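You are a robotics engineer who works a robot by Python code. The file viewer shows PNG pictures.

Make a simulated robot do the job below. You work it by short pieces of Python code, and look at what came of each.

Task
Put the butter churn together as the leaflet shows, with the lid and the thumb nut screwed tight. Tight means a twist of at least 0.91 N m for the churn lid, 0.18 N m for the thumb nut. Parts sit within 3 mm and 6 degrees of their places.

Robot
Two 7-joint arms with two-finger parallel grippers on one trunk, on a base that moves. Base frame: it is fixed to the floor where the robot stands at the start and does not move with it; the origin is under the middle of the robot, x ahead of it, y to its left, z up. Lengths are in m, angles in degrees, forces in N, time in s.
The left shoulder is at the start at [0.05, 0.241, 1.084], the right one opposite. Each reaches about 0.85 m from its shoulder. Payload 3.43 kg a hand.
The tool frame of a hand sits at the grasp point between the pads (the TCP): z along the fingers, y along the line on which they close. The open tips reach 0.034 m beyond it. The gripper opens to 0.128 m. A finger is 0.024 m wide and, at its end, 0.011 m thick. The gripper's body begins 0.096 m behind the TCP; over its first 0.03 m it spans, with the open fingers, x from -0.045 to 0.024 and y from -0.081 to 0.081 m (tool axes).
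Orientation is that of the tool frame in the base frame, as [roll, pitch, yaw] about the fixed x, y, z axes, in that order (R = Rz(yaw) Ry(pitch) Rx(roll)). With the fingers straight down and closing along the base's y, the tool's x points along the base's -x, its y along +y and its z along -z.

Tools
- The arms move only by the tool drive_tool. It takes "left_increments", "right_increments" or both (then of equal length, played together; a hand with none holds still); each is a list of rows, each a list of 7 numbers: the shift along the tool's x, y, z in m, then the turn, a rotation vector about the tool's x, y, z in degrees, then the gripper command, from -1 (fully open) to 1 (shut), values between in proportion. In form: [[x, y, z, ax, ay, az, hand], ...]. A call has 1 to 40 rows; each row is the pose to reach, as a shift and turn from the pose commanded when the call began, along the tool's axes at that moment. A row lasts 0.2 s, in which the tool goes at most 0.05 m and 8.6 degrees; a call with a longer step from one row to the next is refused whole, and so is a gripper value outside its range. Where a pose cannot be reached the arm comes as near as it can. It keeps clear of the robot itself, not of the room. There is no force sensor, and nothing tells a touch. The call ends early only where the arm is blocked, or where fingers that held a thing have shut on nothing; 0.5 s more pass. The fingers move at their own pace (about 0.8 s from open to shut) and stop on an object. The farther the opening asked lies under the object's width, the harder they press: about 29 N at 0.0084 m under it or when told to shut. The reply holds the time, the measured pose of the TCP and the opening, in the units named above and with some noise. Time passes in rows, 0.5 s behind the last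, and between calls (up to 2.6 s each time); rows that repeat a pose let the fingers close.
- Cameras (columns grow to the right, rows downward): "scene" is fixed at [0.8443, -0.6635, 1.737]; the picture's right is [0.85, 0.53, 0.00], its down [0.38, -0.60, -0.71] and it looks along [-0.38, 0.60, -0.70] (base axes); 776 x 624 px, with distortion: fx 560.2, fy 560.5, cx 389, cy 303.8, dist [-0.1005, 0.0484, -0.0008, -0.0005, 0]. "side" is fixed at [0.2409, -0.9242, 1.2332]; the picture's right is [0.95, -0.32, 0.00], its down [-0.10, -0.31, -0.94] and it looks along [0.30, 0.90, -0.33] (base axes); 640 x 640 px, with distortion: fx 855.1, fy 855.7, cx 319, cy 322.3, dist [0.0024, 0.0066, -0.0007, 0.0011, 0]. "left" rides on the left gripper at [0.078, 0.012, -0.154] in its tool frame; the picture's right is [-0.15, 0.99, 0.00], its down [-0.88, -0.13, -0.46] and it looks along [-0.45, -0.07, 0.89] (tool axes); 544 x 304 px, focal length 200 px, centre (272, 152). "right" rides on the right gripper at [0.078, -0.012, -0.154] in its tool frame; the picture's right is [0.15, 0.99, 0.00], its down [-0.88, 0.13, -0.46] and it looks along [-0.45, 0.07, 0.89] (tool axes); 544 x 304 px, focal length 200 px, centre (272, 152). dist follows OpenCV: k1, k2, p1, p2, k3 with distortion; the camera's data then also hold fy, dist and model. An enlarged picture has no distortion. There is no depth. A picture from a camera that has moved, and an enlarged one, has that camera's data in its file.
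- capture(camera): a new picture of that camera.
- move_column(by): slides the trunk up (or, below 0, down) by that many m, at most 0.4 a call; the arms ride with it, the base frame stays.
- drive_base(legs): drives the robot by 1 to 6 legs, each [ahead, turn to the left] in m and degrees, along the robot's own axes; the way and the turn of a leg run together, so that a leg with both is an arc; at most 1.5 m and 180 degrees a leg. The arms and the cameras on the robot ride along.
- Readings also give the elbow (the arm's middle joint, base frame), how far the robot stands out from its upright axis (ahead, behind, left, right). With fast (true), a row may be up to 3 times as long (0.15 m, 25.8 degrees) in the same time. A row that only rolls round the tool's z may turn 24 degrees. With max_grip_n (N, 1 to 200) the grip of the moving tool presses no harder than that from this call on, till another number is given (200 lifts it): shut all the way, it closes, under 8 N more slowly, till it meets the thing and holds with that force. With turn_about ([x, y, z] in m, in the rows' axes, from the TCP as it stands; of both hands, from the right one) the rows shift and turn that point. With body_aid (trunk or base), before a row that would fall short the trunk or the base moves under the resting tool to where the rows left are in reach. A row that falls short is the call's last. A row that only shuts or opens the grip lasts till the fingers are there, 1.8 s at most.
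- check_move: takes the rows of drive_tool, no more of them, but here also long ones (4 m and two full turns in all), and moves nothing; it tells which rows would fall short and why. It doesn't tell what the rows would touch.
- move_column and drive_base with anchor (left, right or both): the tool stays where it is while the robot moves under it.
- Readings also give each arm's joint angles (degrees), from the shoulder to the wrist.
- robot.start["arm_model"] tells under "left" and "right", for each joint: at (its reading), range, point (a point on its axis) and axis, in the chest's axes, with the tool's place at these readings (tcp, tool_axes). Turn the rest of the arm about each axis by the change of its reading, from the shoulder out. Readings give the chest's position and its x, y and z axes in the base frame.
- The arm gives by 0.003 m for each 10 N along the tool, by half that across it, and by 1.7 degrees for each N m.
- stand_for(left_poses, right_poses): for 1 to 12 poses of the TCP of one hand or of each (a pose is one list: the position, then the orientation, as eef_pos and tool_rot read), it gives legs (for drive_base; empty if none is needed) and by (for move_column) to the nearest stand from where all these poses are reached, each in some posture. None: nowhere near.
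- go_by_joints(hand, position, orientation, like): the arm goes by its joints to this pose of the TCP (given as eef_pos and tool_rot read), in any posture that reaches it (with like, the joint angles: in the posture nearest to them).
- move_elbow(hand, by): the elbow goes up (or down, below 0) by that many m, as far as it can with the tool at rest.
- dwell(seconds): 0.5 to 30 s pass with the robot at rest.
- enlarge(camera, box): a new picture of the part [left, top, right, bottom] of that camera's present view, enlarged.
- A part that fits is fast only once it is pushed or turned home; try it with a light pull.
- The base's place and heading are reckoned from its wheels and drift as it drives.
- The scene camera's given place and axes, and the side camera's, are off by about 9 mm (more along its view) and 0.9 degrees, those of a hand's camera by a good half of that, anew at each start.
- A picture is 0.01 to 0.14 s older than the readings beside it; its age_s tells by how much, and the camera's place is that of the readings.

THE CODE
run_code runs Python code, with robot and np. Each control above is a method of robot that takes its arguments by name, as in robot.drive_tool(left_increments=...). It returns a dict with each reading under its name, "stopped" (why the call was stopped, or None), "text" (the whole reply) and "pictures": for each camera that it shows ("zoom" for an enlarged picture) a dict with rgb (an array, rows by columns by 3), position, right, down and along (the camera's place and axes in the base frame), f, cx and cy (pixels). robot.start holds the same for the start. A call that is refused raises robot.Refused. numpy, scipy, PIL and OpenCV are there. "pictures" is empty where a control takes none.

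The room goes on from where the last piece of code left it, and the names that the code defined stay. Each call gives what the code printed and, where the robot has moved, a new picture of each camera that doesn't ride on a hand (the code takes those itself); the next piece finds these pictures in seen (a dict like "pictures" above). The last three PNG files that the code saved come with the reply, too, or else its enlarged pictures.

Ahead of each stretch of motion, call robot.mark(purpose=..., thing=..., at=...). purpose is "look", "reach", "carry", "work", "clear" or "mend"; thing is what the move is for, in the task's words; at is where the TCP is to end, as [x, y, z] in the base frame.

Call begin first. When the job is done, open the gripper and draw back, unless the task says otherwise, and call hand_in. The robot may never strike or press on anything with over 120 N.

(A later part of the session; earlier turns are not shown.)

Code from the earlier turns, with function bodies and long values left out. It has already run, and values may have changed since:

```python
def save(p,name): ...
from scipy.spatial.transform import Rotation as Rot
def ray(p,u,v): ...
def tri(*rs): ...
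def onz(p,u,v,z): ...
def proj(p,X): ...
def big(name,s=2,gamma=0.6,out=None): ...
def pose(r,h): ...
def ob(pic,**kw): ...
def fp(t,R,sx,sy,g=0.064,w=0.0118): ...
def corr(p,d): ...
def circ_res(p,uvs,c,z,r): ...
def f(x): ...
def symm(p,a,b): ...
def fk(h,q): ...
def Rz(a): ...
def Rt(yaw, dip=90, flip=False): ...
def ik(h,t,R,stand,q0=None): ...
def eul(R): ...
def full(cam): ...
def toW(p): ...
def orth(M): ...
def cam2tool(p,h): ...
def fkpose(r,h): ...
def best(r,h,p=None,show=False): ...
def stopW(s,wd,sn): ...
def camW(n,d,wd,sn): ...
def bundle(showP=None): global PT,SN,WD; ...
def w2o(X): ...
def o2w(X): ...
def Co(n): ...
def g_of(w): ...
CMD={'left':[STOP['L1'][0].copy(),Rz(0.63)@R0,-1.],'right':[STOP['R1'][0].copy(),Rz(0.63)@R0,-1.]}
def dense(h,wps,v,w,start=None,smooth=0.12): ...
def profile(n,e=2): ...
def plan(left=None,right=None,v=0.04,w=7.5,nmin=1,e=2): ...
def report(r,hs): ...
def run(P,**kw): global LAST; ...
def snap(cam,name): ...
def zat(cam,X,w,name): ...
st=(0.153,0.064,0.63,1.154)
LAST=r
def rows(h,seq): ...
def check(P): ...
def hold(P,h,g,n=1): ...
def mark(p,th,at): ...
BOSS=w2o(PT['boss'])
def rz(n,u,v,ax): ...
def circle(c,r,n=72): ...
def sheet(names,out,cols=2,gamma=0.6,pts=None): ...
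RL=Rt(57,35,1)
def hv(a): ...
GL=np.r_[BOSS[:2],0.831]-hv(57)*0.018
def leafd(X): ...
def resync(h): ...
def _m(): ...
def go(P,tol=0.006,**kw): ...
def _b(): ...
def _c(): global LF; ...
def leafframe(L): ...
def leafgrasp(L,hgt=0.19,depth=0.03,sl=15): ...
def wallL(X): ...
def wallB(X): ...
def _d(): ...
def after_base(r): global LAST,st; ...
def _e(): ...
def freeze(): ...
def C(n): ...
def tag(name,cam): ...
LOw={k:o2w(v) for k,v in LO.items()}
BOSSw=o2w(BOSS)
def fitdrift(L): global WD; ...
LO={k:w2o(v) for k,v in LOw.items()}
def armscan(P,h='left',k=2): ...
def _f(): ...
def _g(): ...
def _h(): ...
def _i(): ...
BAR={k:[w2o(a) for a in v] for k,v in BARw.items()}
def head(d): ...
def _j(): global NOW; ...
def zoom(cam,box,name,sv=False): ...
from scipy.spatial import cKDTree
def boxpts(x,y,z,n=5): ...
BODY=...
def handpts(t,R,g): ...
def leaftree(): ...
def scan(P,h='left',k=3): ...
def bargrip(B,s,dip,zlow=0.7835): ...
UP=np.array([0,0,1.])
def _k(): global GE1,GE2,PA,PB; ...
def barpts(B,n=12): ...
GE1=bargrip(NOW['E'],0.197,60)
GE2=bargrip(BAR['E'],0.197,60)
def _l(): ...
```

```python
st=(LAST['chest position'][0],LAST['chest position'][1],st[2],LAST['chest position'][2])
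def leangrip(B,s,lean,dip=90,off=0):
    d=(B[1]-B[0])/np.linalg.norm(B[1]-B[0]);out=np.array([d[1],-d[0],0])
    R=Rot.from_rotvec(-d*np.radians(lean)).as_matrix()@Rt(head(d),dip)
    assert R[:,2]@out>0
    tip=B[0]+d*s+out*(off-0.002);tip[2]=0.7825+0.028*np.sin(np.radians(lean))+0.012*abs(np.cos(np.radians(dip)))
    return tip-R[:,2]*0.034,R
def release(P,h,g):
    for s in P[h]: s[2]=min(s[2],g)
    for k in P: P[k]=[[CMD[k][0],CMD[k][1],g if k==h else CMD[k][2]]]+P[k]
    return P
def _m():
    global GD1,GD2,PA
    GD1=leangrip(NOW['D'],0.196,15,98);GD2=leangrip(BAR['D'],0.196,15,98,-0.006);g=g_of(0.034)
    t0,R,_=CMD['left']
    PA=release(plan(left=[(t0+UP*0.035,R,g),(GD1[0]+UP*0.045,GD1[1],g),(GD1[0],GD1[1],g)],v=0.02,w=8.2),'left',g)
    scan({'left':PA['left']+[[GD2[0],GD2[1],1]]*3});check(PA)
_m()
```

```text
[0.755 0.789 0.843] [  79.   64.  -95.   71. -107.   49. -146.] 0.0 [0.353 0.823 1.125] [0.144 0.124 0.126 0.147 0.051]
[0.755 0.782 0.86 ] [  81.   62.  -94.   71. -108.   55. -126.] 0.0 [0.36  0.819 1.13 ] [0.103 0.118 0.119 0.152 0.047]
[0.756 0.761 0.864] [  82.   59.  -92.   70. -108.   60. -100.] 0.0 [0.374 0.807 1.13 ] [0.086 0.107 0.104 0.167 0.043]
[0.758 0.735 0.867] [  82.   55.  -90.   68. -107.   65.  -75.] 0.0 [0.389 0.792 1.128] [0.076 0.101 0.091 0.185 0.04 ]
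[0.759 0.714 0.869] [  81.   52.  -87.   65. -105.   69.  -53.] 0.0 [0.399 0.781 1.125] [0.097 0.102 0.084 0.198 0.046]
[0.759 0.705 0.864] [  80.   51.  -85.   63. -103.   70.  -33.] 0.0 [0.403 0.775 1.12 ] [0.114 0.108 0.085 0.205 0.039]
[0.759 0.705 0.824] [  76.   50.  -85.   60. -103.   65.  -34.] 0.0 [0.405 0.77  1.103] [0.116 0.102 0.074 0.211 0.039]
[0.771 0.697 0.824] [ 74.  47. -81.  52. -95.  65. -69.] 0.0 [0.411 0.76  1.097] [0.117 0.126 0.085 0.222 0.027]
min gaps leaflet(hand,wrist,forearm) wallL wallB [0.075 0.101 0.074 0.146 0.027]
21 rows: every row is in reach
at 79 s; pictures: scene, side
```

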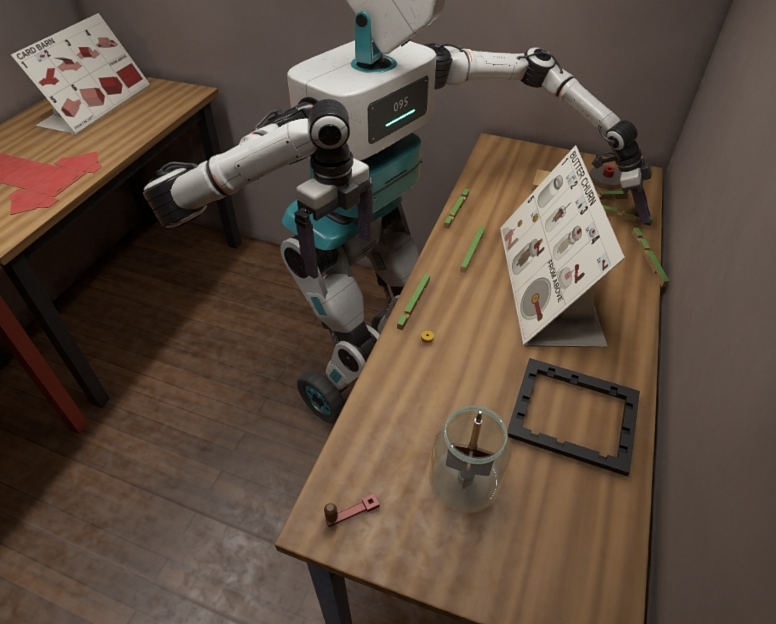

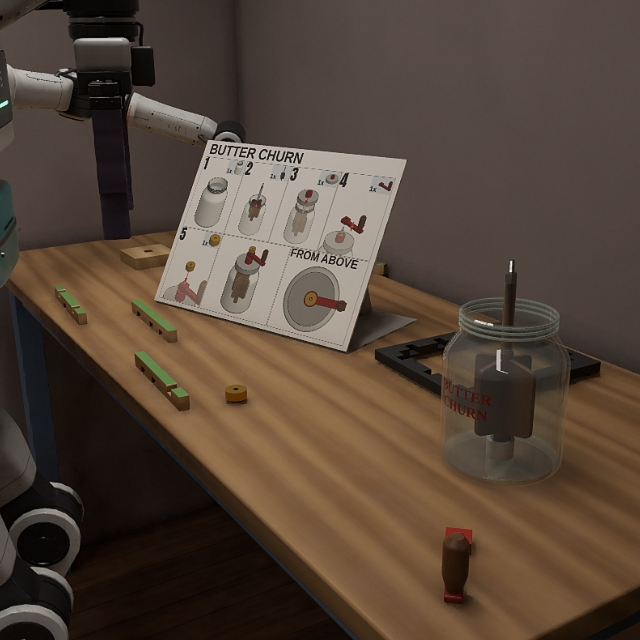

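```python
mark('mend','green bar',GD1[0]);go(PA)
zat('left',GD1[0]-[0,0,0.03],140,'o1');zoom('scene',[600,200,690,290],'o2');sheet(['o2','o1'],'s1')
```

```text
left from [0.7546 0.7887 0.8194] to [0.7594 0.7055 0.8239] length 0.166
21 rows: every row is in reach
t 83.8 stopped None chest [0.0852, 0.3446, 1.1566]
left at [0.7597 0.7052 0.8246] err mm [ 0.3 -0.3  0.7] rot err [-0.05 -0.08  0.06] open 0.0341 q [75.7, 49.3, -85.1, 59.9, -103.3, 64.9, -33.6] elbow [0.402, 0.7674, 1.1009]
at 84 s; pictures: scene, side, s1.png
```

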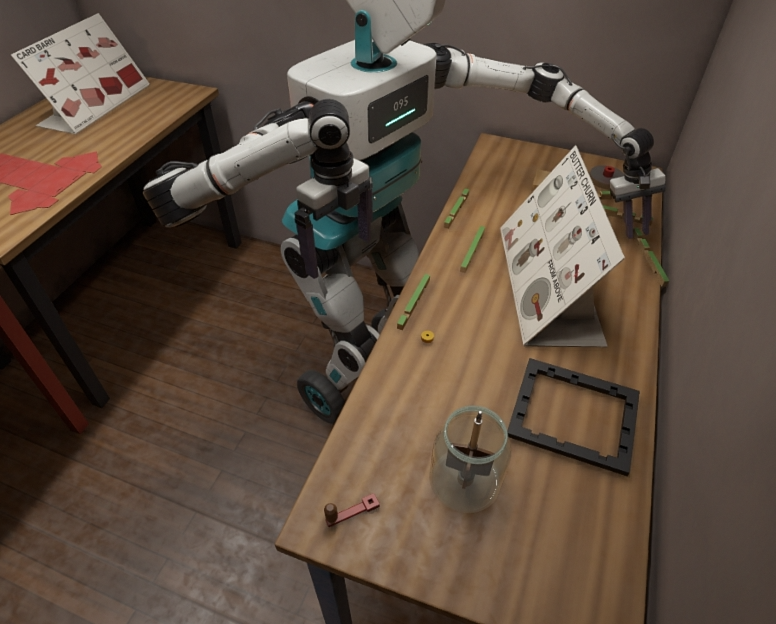

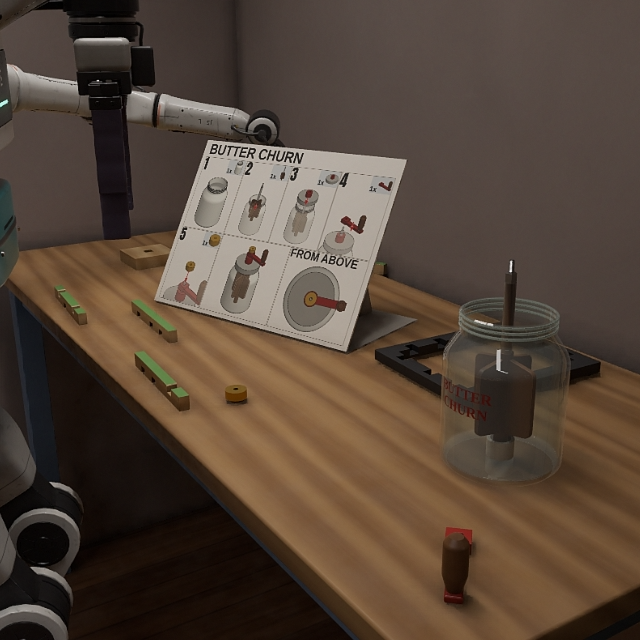

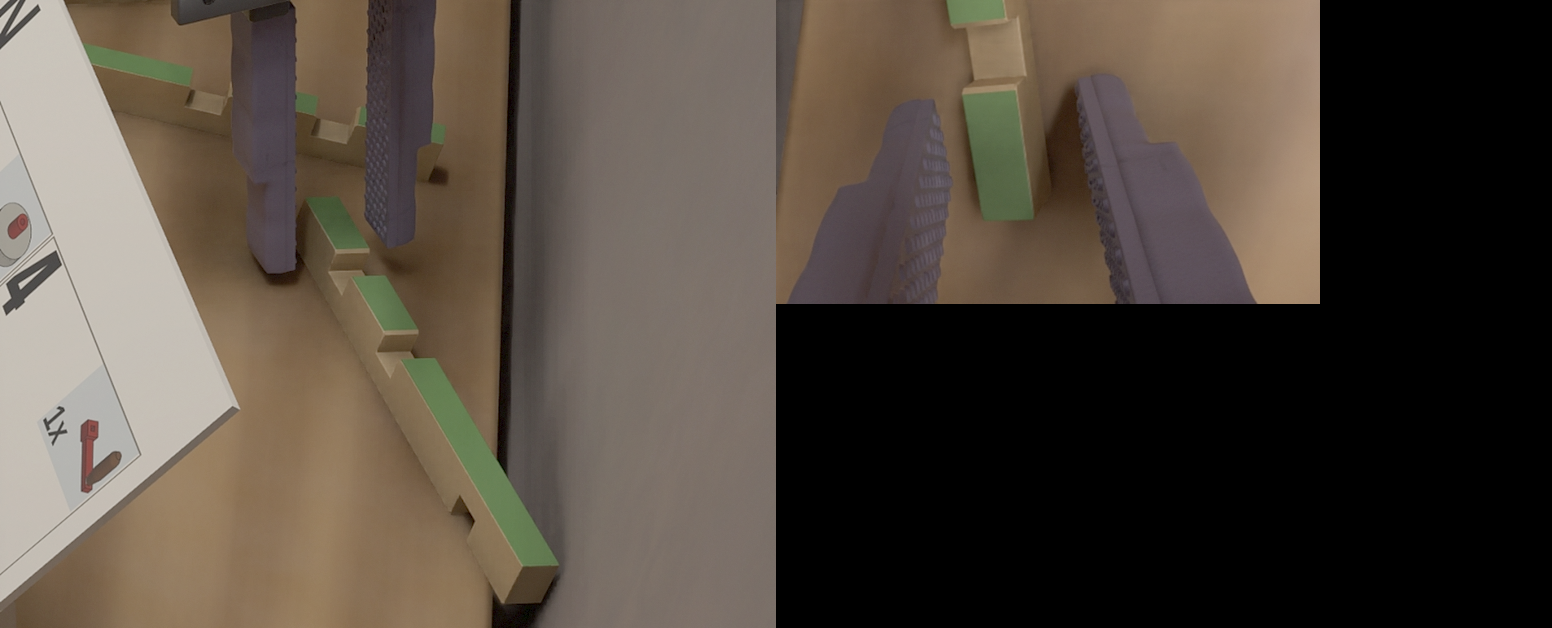

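```python
def _n():
    mark('mend','green bar',GD2[0])
    P=plan(left=[((GD1[0]+GD2[0])/2+UP*0.003,orth(GD1[1]+GD2[1]),1),(GD2[0],GD2[1],1)],v=0.008,w=4)
    for s in P['left']: s[2]=1
    P['left']=[[CMD['left'][0],CMD['left'][1],1]]+P['left']
    go(P)
    zat('left',GD2[0]-[0,0,0.03],140,'o1');zoom('scene',[600,200,690,290],'o2');sheet(['o2','o1'],'s1',pts=barpts(BAR['D']))
_n()
```

```text
left from [0.7594 0.7055 0.8239] to [0.7705 0.6965 0.8239] length 0.016
10 rows: every row is in reach
t 86.6 stopped None chest [0.085, 0.3445, 1.1566]
left at [0.7713 0.6964 0.826 ] err mm [ 0.8 -0.1  2.1] rot err [ 0.05 -0.18 -0.06] open 0.0129 q [74.7, 47.1, -81.8, 51.8, -94.5, 64.2, -68.8] elbow [0.4077, 0.7595, 1.0988]
at 87 s; pictures: scene, side, s1.png
```

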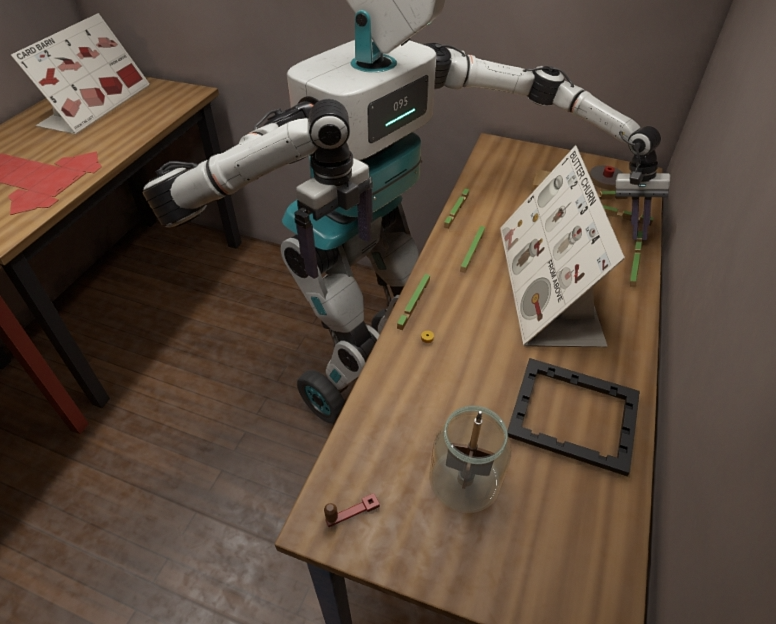

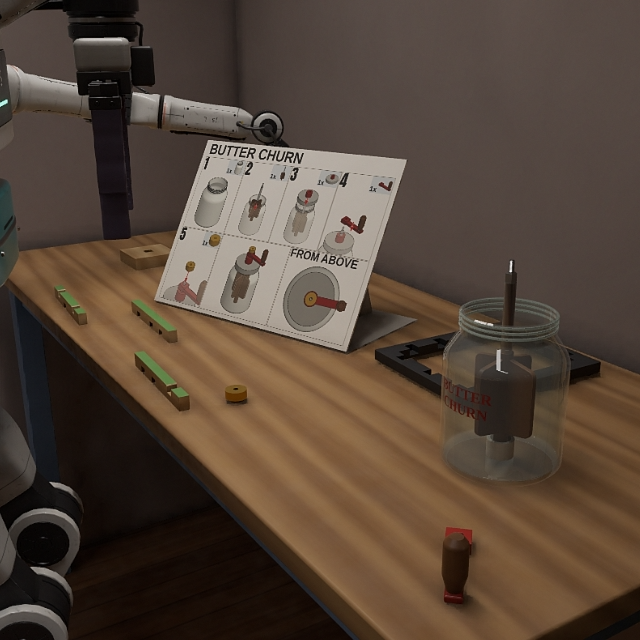

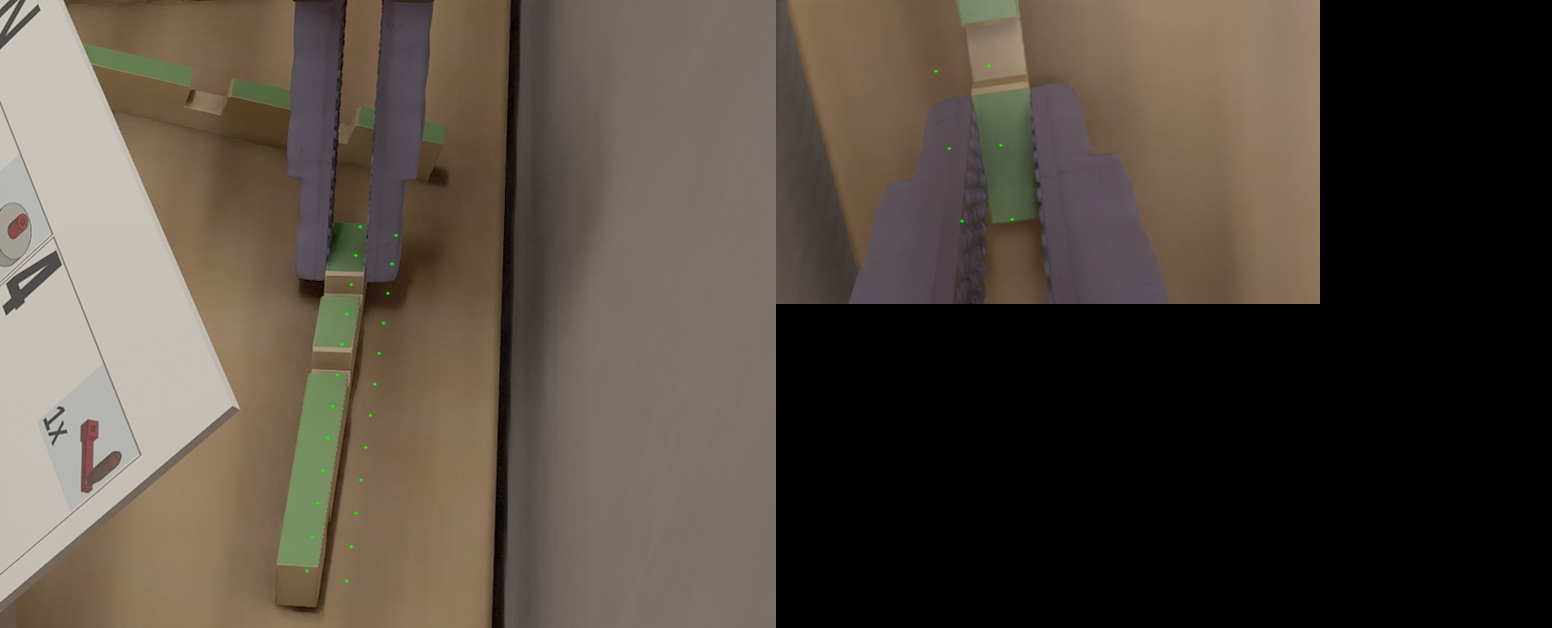

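```python
def _o():
    global GF1,GF2
    a=bargrip(NOW['F'],0.135,90);b=bargrip(BAR['F'],0.135,90)
    GF1=(a[0],a[1]@Rz(180));GF2=(b[0],b[1]@Rz(180));g=g_of(0.034)
    t0,R,_=CMD['left']
    P=release(plan(left=[(t0+UP*0.035-hv(10)*0.005,R,g),(GF1[0]+UP*0.05,GF1[1],g)],v=0.022,w=8.2),'left',g)
    m=scan({'left':P['left']+[[GF2[0],GF2[1],1]]*3});assert m>0.01
    mark('mend','green bar',GF1[0]);go(P)
    snap('left','o0');zoom('scene',[570,170,700,295],'o2');sheet(['o2','o0'],'s1',pts=np.vstack([barpts(NOW['F']),barpts(BAR['D']),barpts(BAR['E'])]))
_o()
```

```text
[0.771 0.697 0.824] [ 75.  47. -82.  52. -94.  64. -69.] 0.0 [0.411 0.76  1.098] [0.117 0.126 0.086 0.222 0.027]
[0.763 0.696 0.86 ] [ 78.  50. -82.  58. -95.  68. -60.] 0.0 [0.405 0.772 1.115] [0.113 0.123 0.094 0.209 0.037]
[0.746 0.705 0.863] [ 79.  52. -83.  62. -99.  72. -33.] 0.0 [0.399 0.78  1.118] [0.109 0.114 0.093 0.199 0.044]
[0.723 0.725 0.866] [  79.   55.  -83.   65. -100.   77.   -8.] 0.0 [0.389 0.791 1.121] [0.097 0.114 0.102 0.186 0.055]
[0.692 0.758 0.867] [ 79.  59. -83.  67. -98.  80.  13.] 0.0 [0.372 0.808 1.124] [0.102 0.126 0.124 0.166 0.057]
[0.654 0.802 0.867] [ 79.  65. -83.  68. -95.  83.  32.] 0.0 [0.347 0.828 1.128] [0.131 0.155 0.16  0.141 0.073]
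[0.626 0.835 0.868] [ 78.  70. -83.  68. -92.  85.  42.] 0.0 [0.326 0.842 1.132] [0.164 0.185 0.192 0.122 0.085]
[0.632 0.707 0.818] [ 74.  62. -85.  80. -96.  79.  43.] 0.0 [0.358 0.817 1.111] [0.083 0.068 0.072 0.154 0.112]
min gaps leaflet(hand,wrist,forearm) wallL wallB [0.083 0.068 0.072 0.122 0.027]
left from [0.7705 0.6965 0.8239] to [0.6256 0.8353 0.8675] length 0.235
19 rows: every row is in reach
t 91.2 stopped None chest [0.0851, 0.3445, 1.1567]
left at [0.6266 0.8339 0.8683] err mm [ 1.  -1.5  0.8] rot err [ 0.17 -0.11  0.02] open 0.0338 q [77.5, 69.6, -82.0, 67.5, -92.8, 84.8, 42.3] elbow [0.3255, 0.8408, 1.1311]
at 91 s; pictures: scene, side, s1.png
```

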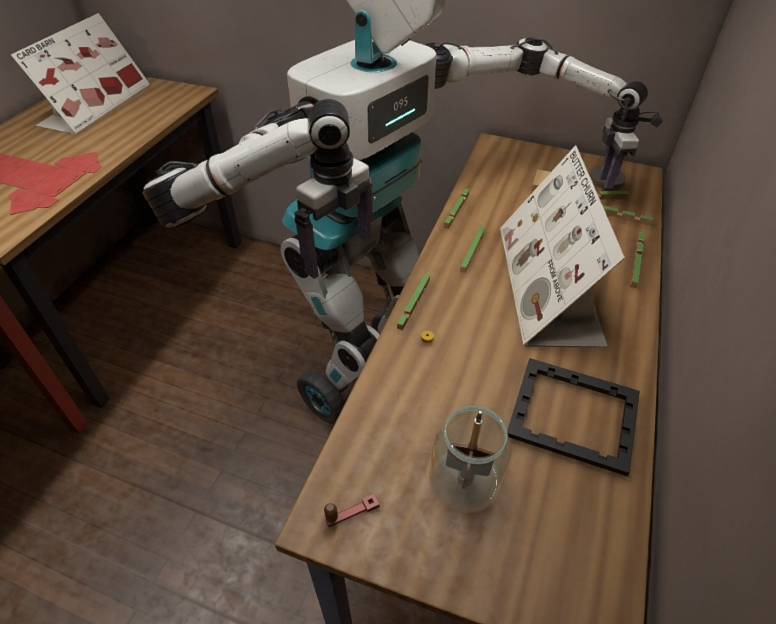

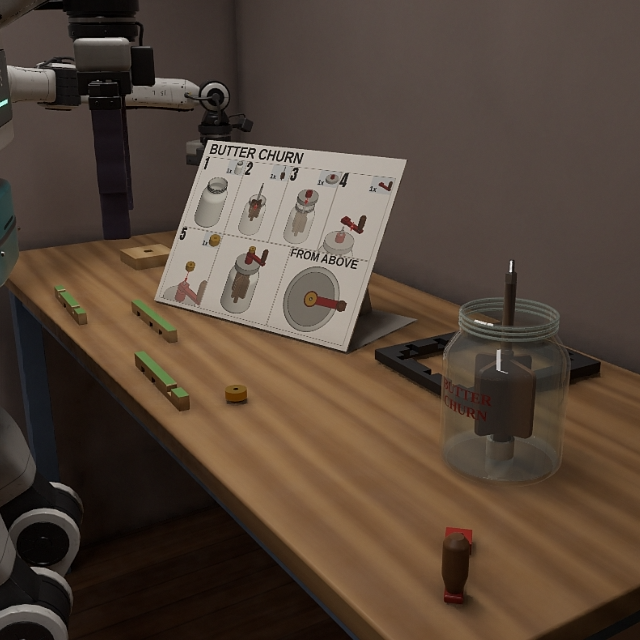

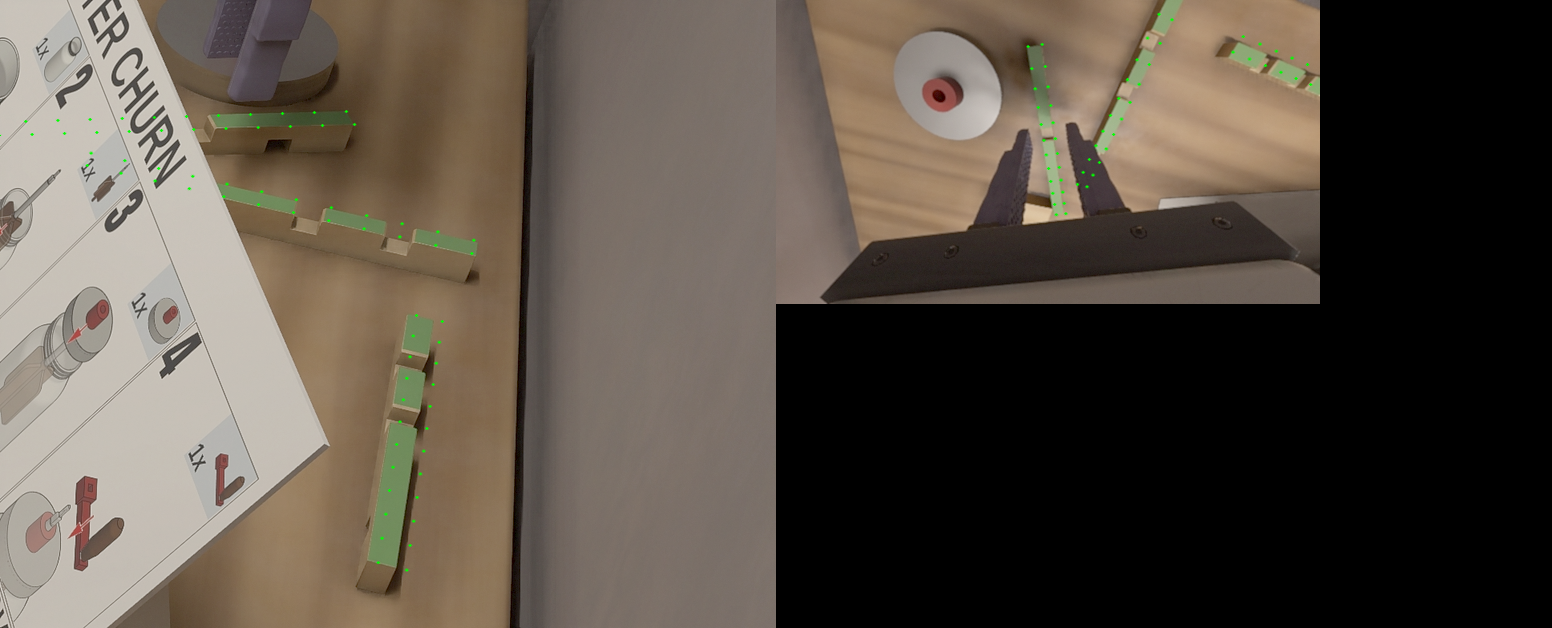

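```python
def _p():
    print(zat('left',w2o(BOSSw),120,'lid_l'))
    mark('mend','green bar',GF1[0])
    go(hold(plan(left=[(GF1[0],GF1[1],g_of(0.034))],v=0.02),'left',1))
    assert 0.009<LAST['left_opening']<0.016
    mark('mend','green bar',GF2[0])
    P=plan(left=[(GF1[0]+UP*0.036,GF1[1],1),((GF1[0]+GF2[0])/2+UP*0.046,orth(GF1[1]+GF2[1]),1),(GF2[0]+UP*0.032,GF2[1],1),(GF2[0]+UP*0.0003,GF2[1],1)],v=0.02)
    assert scan(P)>0.02
    go(P)
    snap('left','o0');zoom('scene',[570,170,700,295],'o2');sheet(['o2','o0'],'s1',pts=barpts(BAR['F']));big('lid_l',2,0.8)
_p()
```

```text
[269.8 150.1]
left from [0.6256 0.8353 0.8675] to [0.6256 0.8353 0.8175] length 0.05
5 rows: every row is in reach
t 93.1 stopped None chest [0.0851, 0.3445, 1.1567]
left at [0.626  0.8349 0.8176] err mm [ 0.4 -0.4  0.1] rot err [ 0.18 -0.06 -0.18] open 0.0134 q [71.9, 67.8, -83.1, 64.8, -92.2, 78.1, 41.2] elbow [0.3312, 0.8347, 1.1158]
[0.626 0.83  0.857] [ 77.  70. -83.  68. -92.  83.  41.] 0.0 [0.327 0.841 1.128] [0.159 0.179 0.185 0.123 0.085]
[0.629 0.771 0.863] [ 78.  68. -83.  76. -94.  85.  43.] 0.0 [0.337 0.835 1.128] [0.105 0.124 0.136 0.131 0.097]
[0.632 0.712 0.855] [ 77.  64. -84.  81. -95.  84.  45.] 0.0 [0.354 0.823 1.123] [0.069 0.073 0.085 0.147 0.11 ]
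[0.632 0.707 0.818] [ 74.  62. -85.  80. -96.  79.  43.] 0.0 [0.358 0.817 1.111] [0.083 0.068 0.072 0.154 0.112]
min gaps leaflet(hand,wrist,forearm) wallL wallB [0.069 0.068 0.072 0.123 0.085]
left from [0.6256 0.8353 0.8175] to [0.632  0.7065 0.8178] length 0.197
12 rows: every row is in reach
t 95.8 stopped None chest [0.0848, 0.344, 1.1558]
left at [0.6321 0.7063 0.8182] err mm [ 0.1 -0.2  0.4] rot err [-0.29 -0.08 -0.08] open 0.0132 q [73.7, 61.8, -85.1, 79.5, -95.7, 79.1, 42.7] elbow [0.3592, 0.8173, 1.1106]
at 96 s; pictures: scene, side, s1.png, lid_l.png
```

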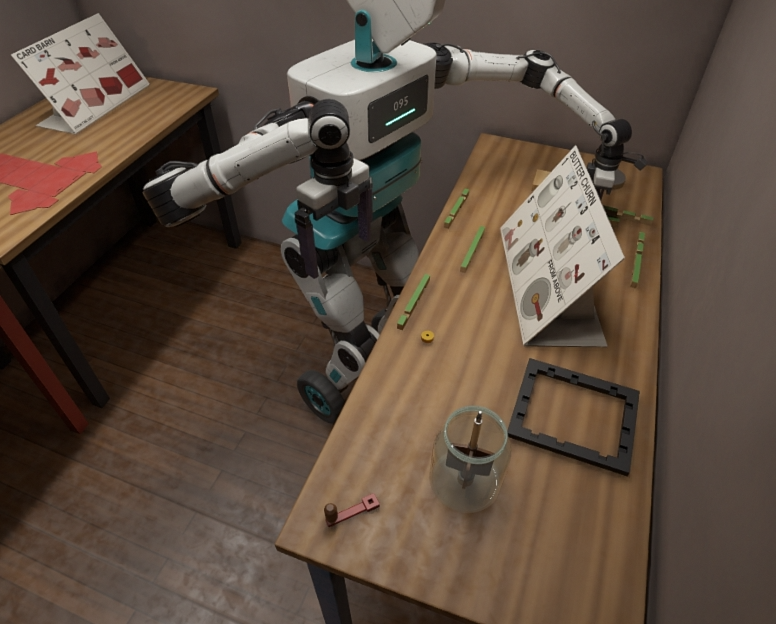

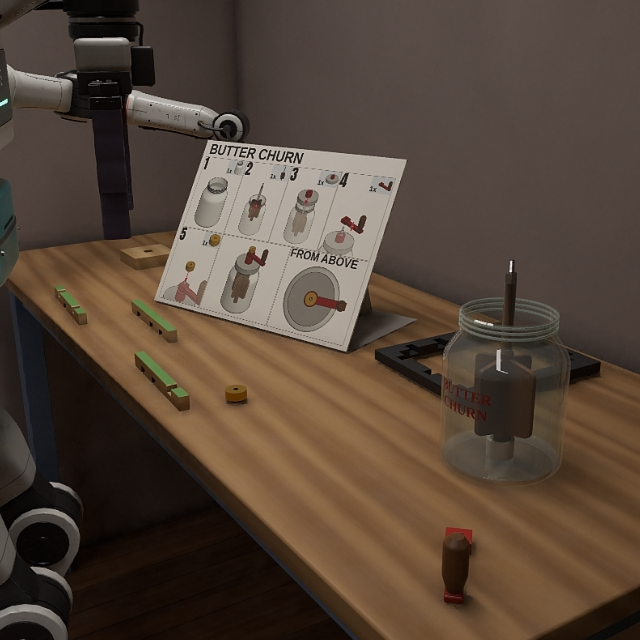

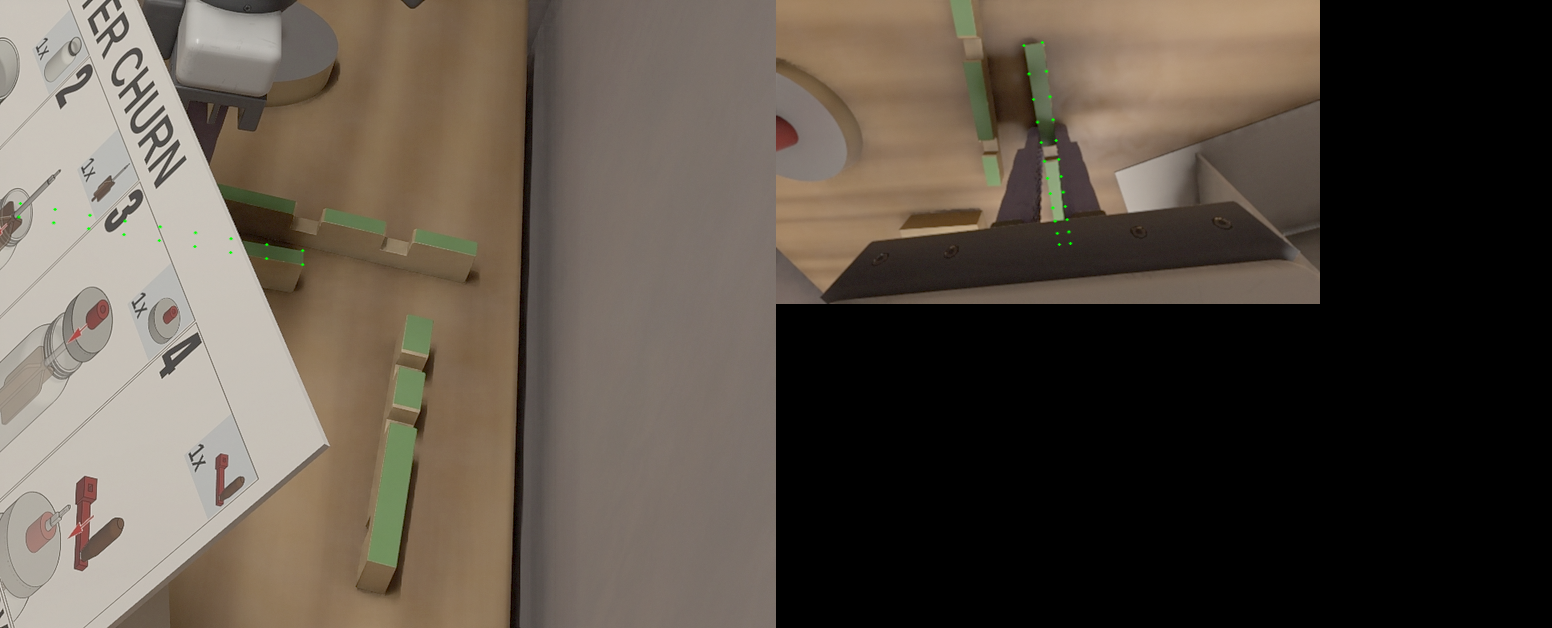

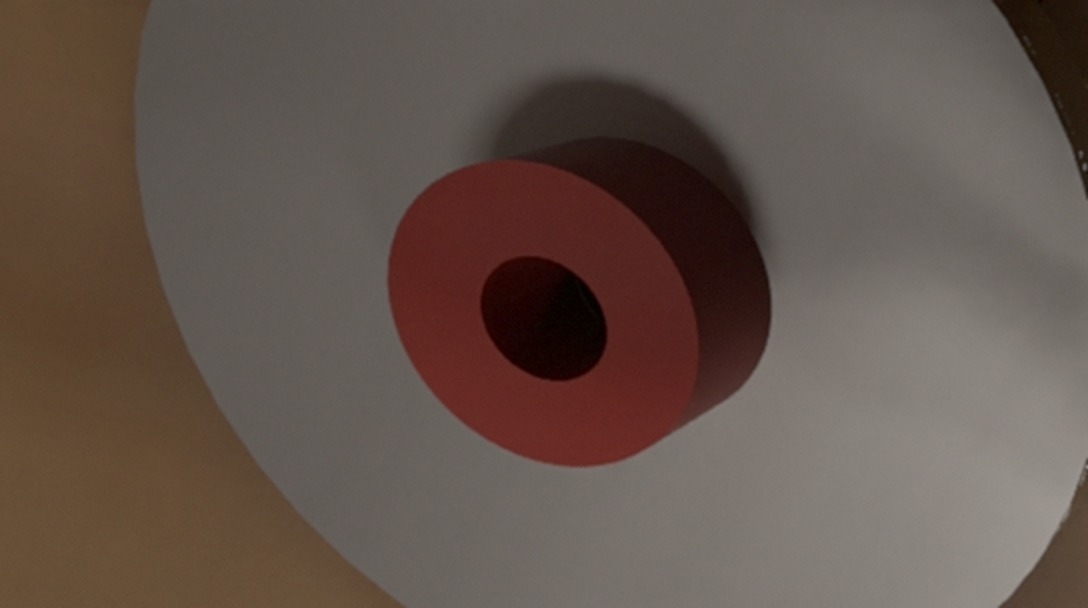

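```python
def _q():
    global BOSS,GL,RL
    BOSS,e=tri(ray(Co('lid_l'),272,159),ray(Co('m4'),430/1.5,74/1.5));print(BOSS,e,onz(Co('lid_l'),272,159,0.8195))
    RL=Rt(42,35,1);GL=np.r_[BOSS[:2],0.831]-hv(42)*0.018
    t0,R,_=CMD['left'];g=g_of(0.034)
    P=release(plan(left=[(t0+UP*0.04,R,g),([0.615,0.81,0.895],Rt(30,62,1),g_of(0.05)),(GL+UP*0.05-hv(42)*0.008,RL,g_of(0.056))],v=0.025,w=8),'left',g)
    assert scan({'left':P['left']+[[GL,RL,0.2]]*3})>0.02
    mark('reach','churn lid',GL);go(P)
    print(zat('left',BOSS,140,'p1'));zoom('scene',[520,110,700,295],'p2');sheet(['p2','p1'],'s1',pts=np.vstack([barpts(BAR['F']),circle(BOSS,0.0158,24)]))
_q()
```

```text
[0.6084 0.9434 0.8202] [0.0003, 0.0003] [0.6078 0.9437 0.8195]
[0.632 0.707 0.845] [ 77.  63. -84.  81. -95.  83.  43.] 0.0 [0.356 0.82  1.12 ] [0.069 0.068 0.078 0.15  0.112]
[0.626 0.748 0.885] [  79.   75.  -84.   97. -106.   78.   56.] 0.0 [0.304 0.855 1.137] [0.051 0.071 0.086 0.104 0.145]
[0.614 0.815 0.895] [  76.   87.  -85.  107. -120.   68.   66.] 0.0 [0.244 0.877 1.148] [0.092 0.112 0.12  0.069 0.173]
[0.6   0.882 0.892] [  71.   94.  -91.  112. -144.   59.   84.] 0.0 [0.205 0.885 1.156] [0.147 0.146 0.151 0.052 0.162]
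[0.589 0.926 0.881] [  68.   96.  -97.  110. -163.   56.  102.] 0.0 [0.195 0.886 1.157] [0.189 0.173 0.178 0.049 0.158]
[0.595 0.931 0.831] [ -35.   96.   -4.  103. -164.   51.  113.] 13.6 [0.24  0.878 1.167] [0.21  0.179 0.184 0.067 0.152]
min gaps leaflet(hand,wrist,forearm) wallL wallB [0.049 0.061 0.072 0.049 0.112]
left from [0.632  0.7065 0.8178] to [0.5891 0.926  0.881 ] length 0.276
15 rows: every row is in reach
t 99.7 stopped None chest [0.0848, 0.3439, 1.1558]
left at [0.5902 0.9247 0.8815] err mm [ 1.  -1.3  0.5] rot err [-0.14 -0.05 -0.28] open 0.0552 q [63.0, 95.9, -92.1, 110.2, -163.0, 55.3, 102.5] elbow [0.1973, 0.8855, 1.1602]
[272.7 153. ]
at 100 s; pictures: scene, side, s1.png
```

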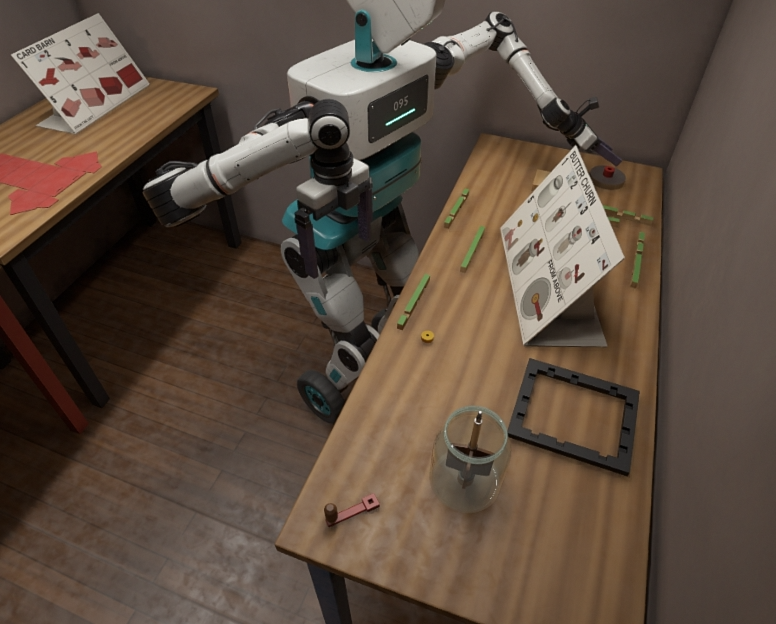

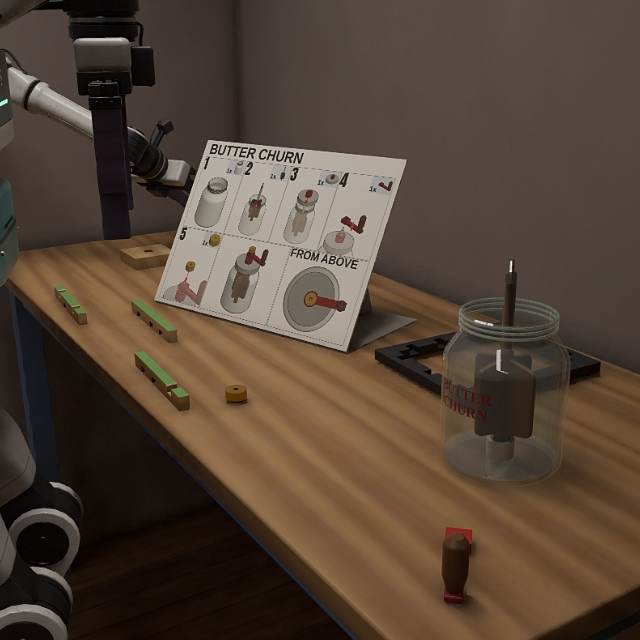

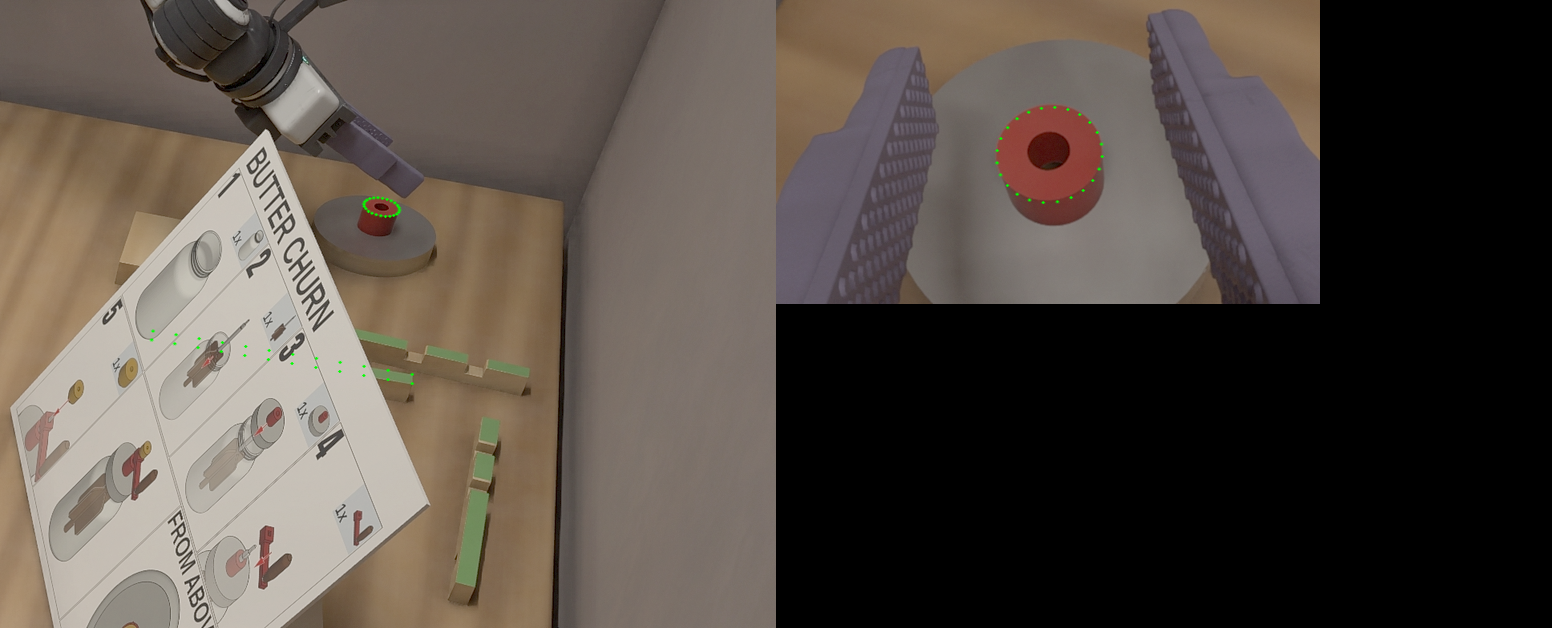

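```python
def _r():
    global GL,RL
    B=onz(Co('p1'),1048.5-776,151,0.820);print(B)
    RL=Rt(30,35,1);GL=np.r_[B[:2],0.8305]-hv(30)*0.018+[-0.0005,0.0005,0]
    mark('reach','churn lid',GL)
    go(hold(plan(left=[(GL,RL,g_of(0.05))],v=0.018),'left',1))
    assert 0.027<LAST['left_opening']<0.035
    zat('left',B,140,'p1')
    e=np.array([0.63,0.56,1.18])
    P=plan(left=[(GL+UP*0.04,RL,1),([0.60,0.89,1.07],Rt(22,35,1),1),([0.61,0.76,1.17],Rt(5,35,1),1),(e,Rt(-25,35,1),1)],v=0.04)
    assert scan(P)>0.03
    T=leaftree();print('lid gap',min(T.query(circle(t+R@RL.T@(np.r_[B[:2],0.78]-GL),0.055))[0].min() for t,R,g in P['left']))
    mark('carry','churn lid',[0.70,-0.18,0.99]);go(P)
    t,R,_=CMD['left'];zat('left',t+R@RL.T@(B-GL),140,'p3');zat('side',t,130,'p4');zoom('scene',[250,190,450,430],'p5');sheet(['p1','p3','p4','p5'],'s1')
_r()
```

```text
[0.609  0.9439 0.82  ]
left from [0.5891 0.926  0.881 ] to [0.5929 0.9354 0.8305] length 0.052
6 rows: left hand would fall short: row 3, 4, 5, 6 (row 3: joint 3, 5 at its end (1 is at the shoulder); short by 0.018 m and 4.0 degrees; another posture of the arm reaches the last pose; with body_aid the robot looks for a place from which the rows are in reach)
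Traceback (most recent call last):
  File "code59", line 16, in <module>
    _r()
    ~~^^
  File "code59", line 7, in _r
    go(hold(plan(left=[(GL,RL,g_of(0.05))],v=0.018),'left',1))
    ~~^^^^^^^^^^^^^^^^^^^^^^^^^^^^^^^^^^^^^^^^^^^^^^^^^^^^^^^^
  File "code38", line 6, in go
    assert check(P),'not in reach'
           ~~~~~^^^
AssertionError: not in reach
at 100 s; pictures: scene, side
```

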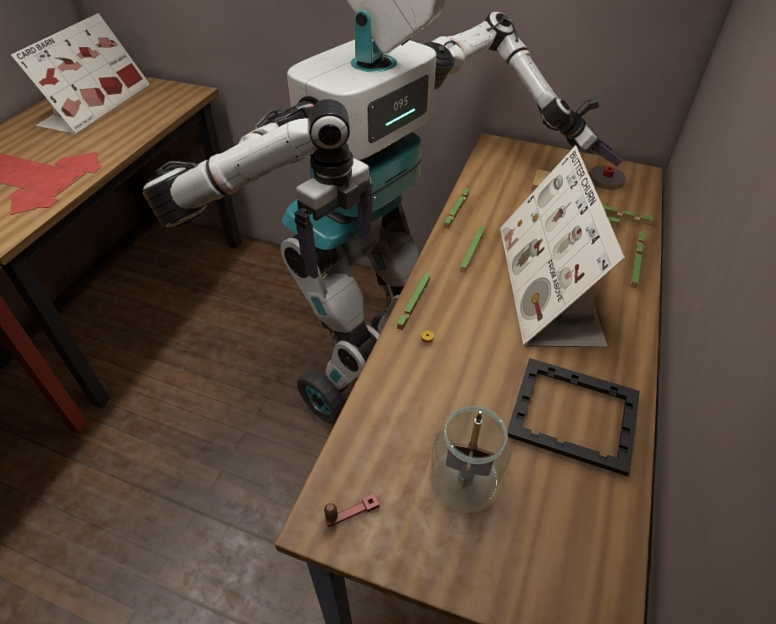

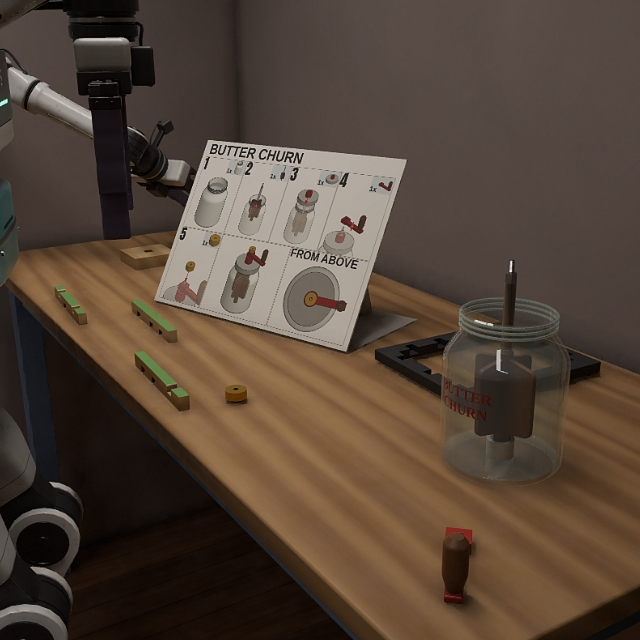

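```python
BL_=onz(Co('p1'),1048.5-776,151,0.820)+[-0.0005,0.0005,0]
def bossgrip(yaw,dip):
    a=np.radians(dip);return np.r_[BL_[:2],0.8012+0.034*np.sin(a)+0.012*np.cos(a)]-hv(yaw)*(0.034*np.cos(a)-0.012*np.sin(a)-0.001),Rt(yaw,dip,1)
def _s():
    for yaw,dip in [(42,45),(50,45),(42,52),(50,52)]:
        t,R=bossgrip(yaw,dip);print(yaw,dip,ik('left',t,R,st,LAST['left_joint angles']));check(plan(left=[(t,R,0.2)],v=0.018))
_s()
```

```text
42 45 (array([  63.,   91.,  -92.,  100., -149.,   49.,   92.]), np.float64(0.0), array([0.219, 0.883, 1.149]))
4 rows: every row is in reach
50 45 (array([  64.,   88.,  -92.,   99., -148.,   58.,   98.]), np.float64(0.0), array([0.236, 0.879, 1.14 ]))
4 rows: every row is in reach
42 52 (array([  65.,   91.,  -90.,   95., -134.,   49.,   78.]), np.float64(0.0), array([0.223, 0.882, 1.148]))
4 rows: every row is in reach
50 52 (array([  66.,   88.,  -89.,   95., -135.,   57.,   86.]), np.float64(0.0), array([0.238, 0.879, 1.142]))
4 rows: every row is in reach
at 100 s; pictures: scene, side
```

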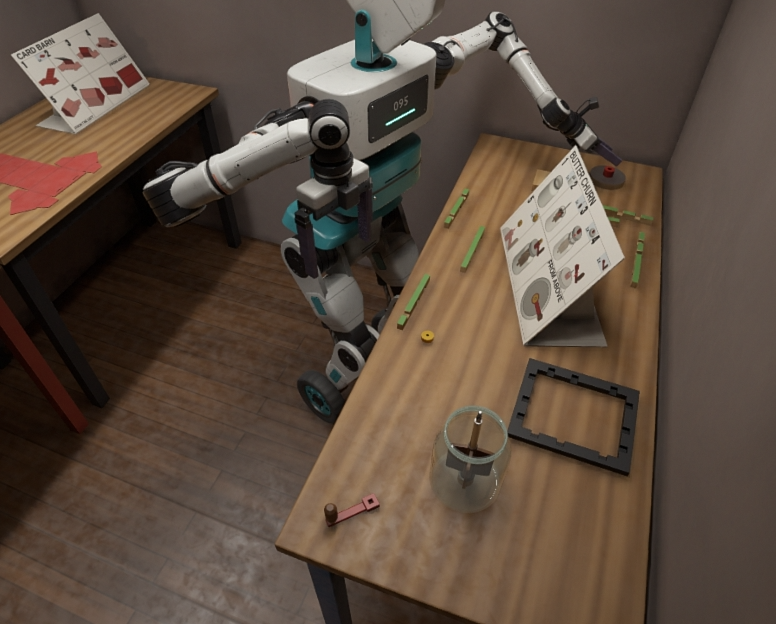

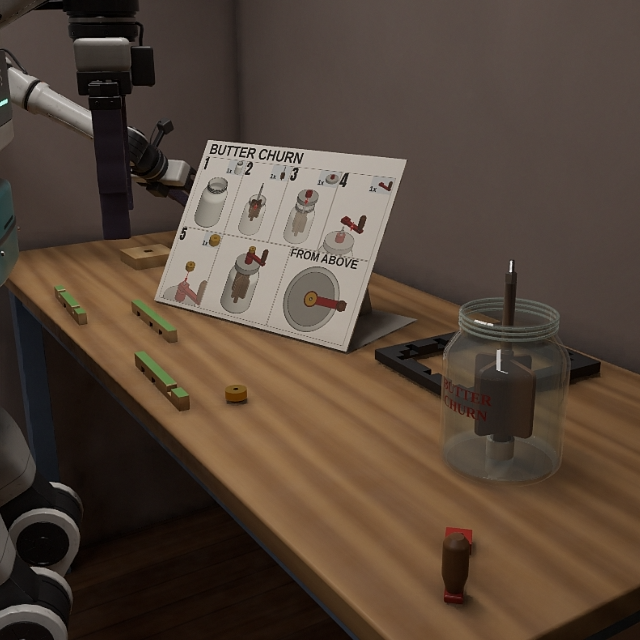

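```python
def _r():
    global GL,RL
    B=BL_;GL,RL=bossgrip(42,45)
    mark('reach','churn lid',GL)
    go(hold(plan(left=[(GL,RL,g_of(0.05))],v=0.018),'left',1))
    assert 0.027<LAST['left_opening']<0.035
    zat('left',B,140,'p1')
    e=np.array([0.62,0.56,1.17])
    P=plan(left=[(GL+UP*0.04,RL,1),([0.60,0.89,1.07],Rt(28,45,1),1),([0.61,0.76,1.17],Rt(8,45,1),1),(e,Rt(-25,45,1),1)],v=0.04)
    assert scan(P)>0.03
    T=leaftree();gap=min(T.query(circle(t+R@RL.T@(np.r_[B[:2],0.78]-GL),0.055))[0].min() for t,R,g in P['left']);print('lid gap',gap);assert gap>0.04
    mark('carry','churn lid',[0.70,-0.18,0.99]);go(P)
    t,R,_=CMD['left'];zat('left',t+R@RL.T@(B-GL),140,'p3');zat('side',t,130,'p4');zoom('scene',[250,190,450,430],'p5');sheet(['p1','p3','p4','p5'],'s1')
_r()
```

```text
left from [0.5891 0.926  0.881 ] to [0.5977 0.9347 0.8337] length 0.049
5 rows: every row is in reach
t 102.0 stopped None chest [0.0848, 0.3439, 1.1558]
left at [0.5989 0.9343 0.8342] err mm [ 1.2 -0.4  0.4] rot err [ 0.01 -0.11 -0.19] open 0.0314 q [61.5, 91.2, -91.3, 99.7, -149.3, 48.5, 92.6] elbow [0.2206, 0.8824, 1.152]
[0.598 0.932 0.917] [  67.   98.  -83.  106. -137.   54.   76.] 0.0 [0.185 0.886 1.167] [0.187 0.192 0.197 0.046 0.163]
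[0.599 0.907 1.028] [  74.  102.  -70.  111. -121.   65.   55.] 0.0 [0.164 0.886 1.174] [0.177 0.215 0.235 0.041 0.168]
[0.603 0.849 1.124] [  83.   97.  -57.  111. -109.   79.   40.] 0.0 [0.188 0.886 1.169] [0.181 0.231 0.282 0.047 0.179]
[0.611 0.749 1.17 ] [  88.   86.  -51.  114. -104.   89.   37.] 0.0 [0.244 0.877 1.166] [0.173 0.22  0.29  0.069 0.195]
[0.617 0.636 1.17 ] [ 89.  77. -51. 117. -98.  86.  32.] 0.0 [0.292 0.861 1.166] [0.111 0.189 0.265 0.096 0.214]
[0.62 0.56 1.17] [ 89.  68. -51. 116. -96.  85.  30.] 0.0 [0.334 0.838 1.166] [0.095 0.18  0.241 0.128 0.229]
min gaps leaflet(hand,wrist,forearm) wallL wallB [0.095 0.18  0.189 0.041 0.163]
lid gap 0.07200345783672898
left from [0.5977 0.9347 0.8337] to [0.62 0.56 1.17] length 0.613
18 rows: every row is in reach
t 106.2 stopped None chest [0.0849, 0.3441, 1.1561]
left at [0.621  0.5595 1.17  ] err mm [ 1.  -0.5  0. ] rot err [ 0.02  0.04 -0.1 ] open 0.0314 q [88.0, 67.4, -50.3, 115.9, -96.9, 85.5, 29.5] elbow [0.3364, 0.8342, 1.1659]
at 106 s; pictures: scene, side, s1.png
```

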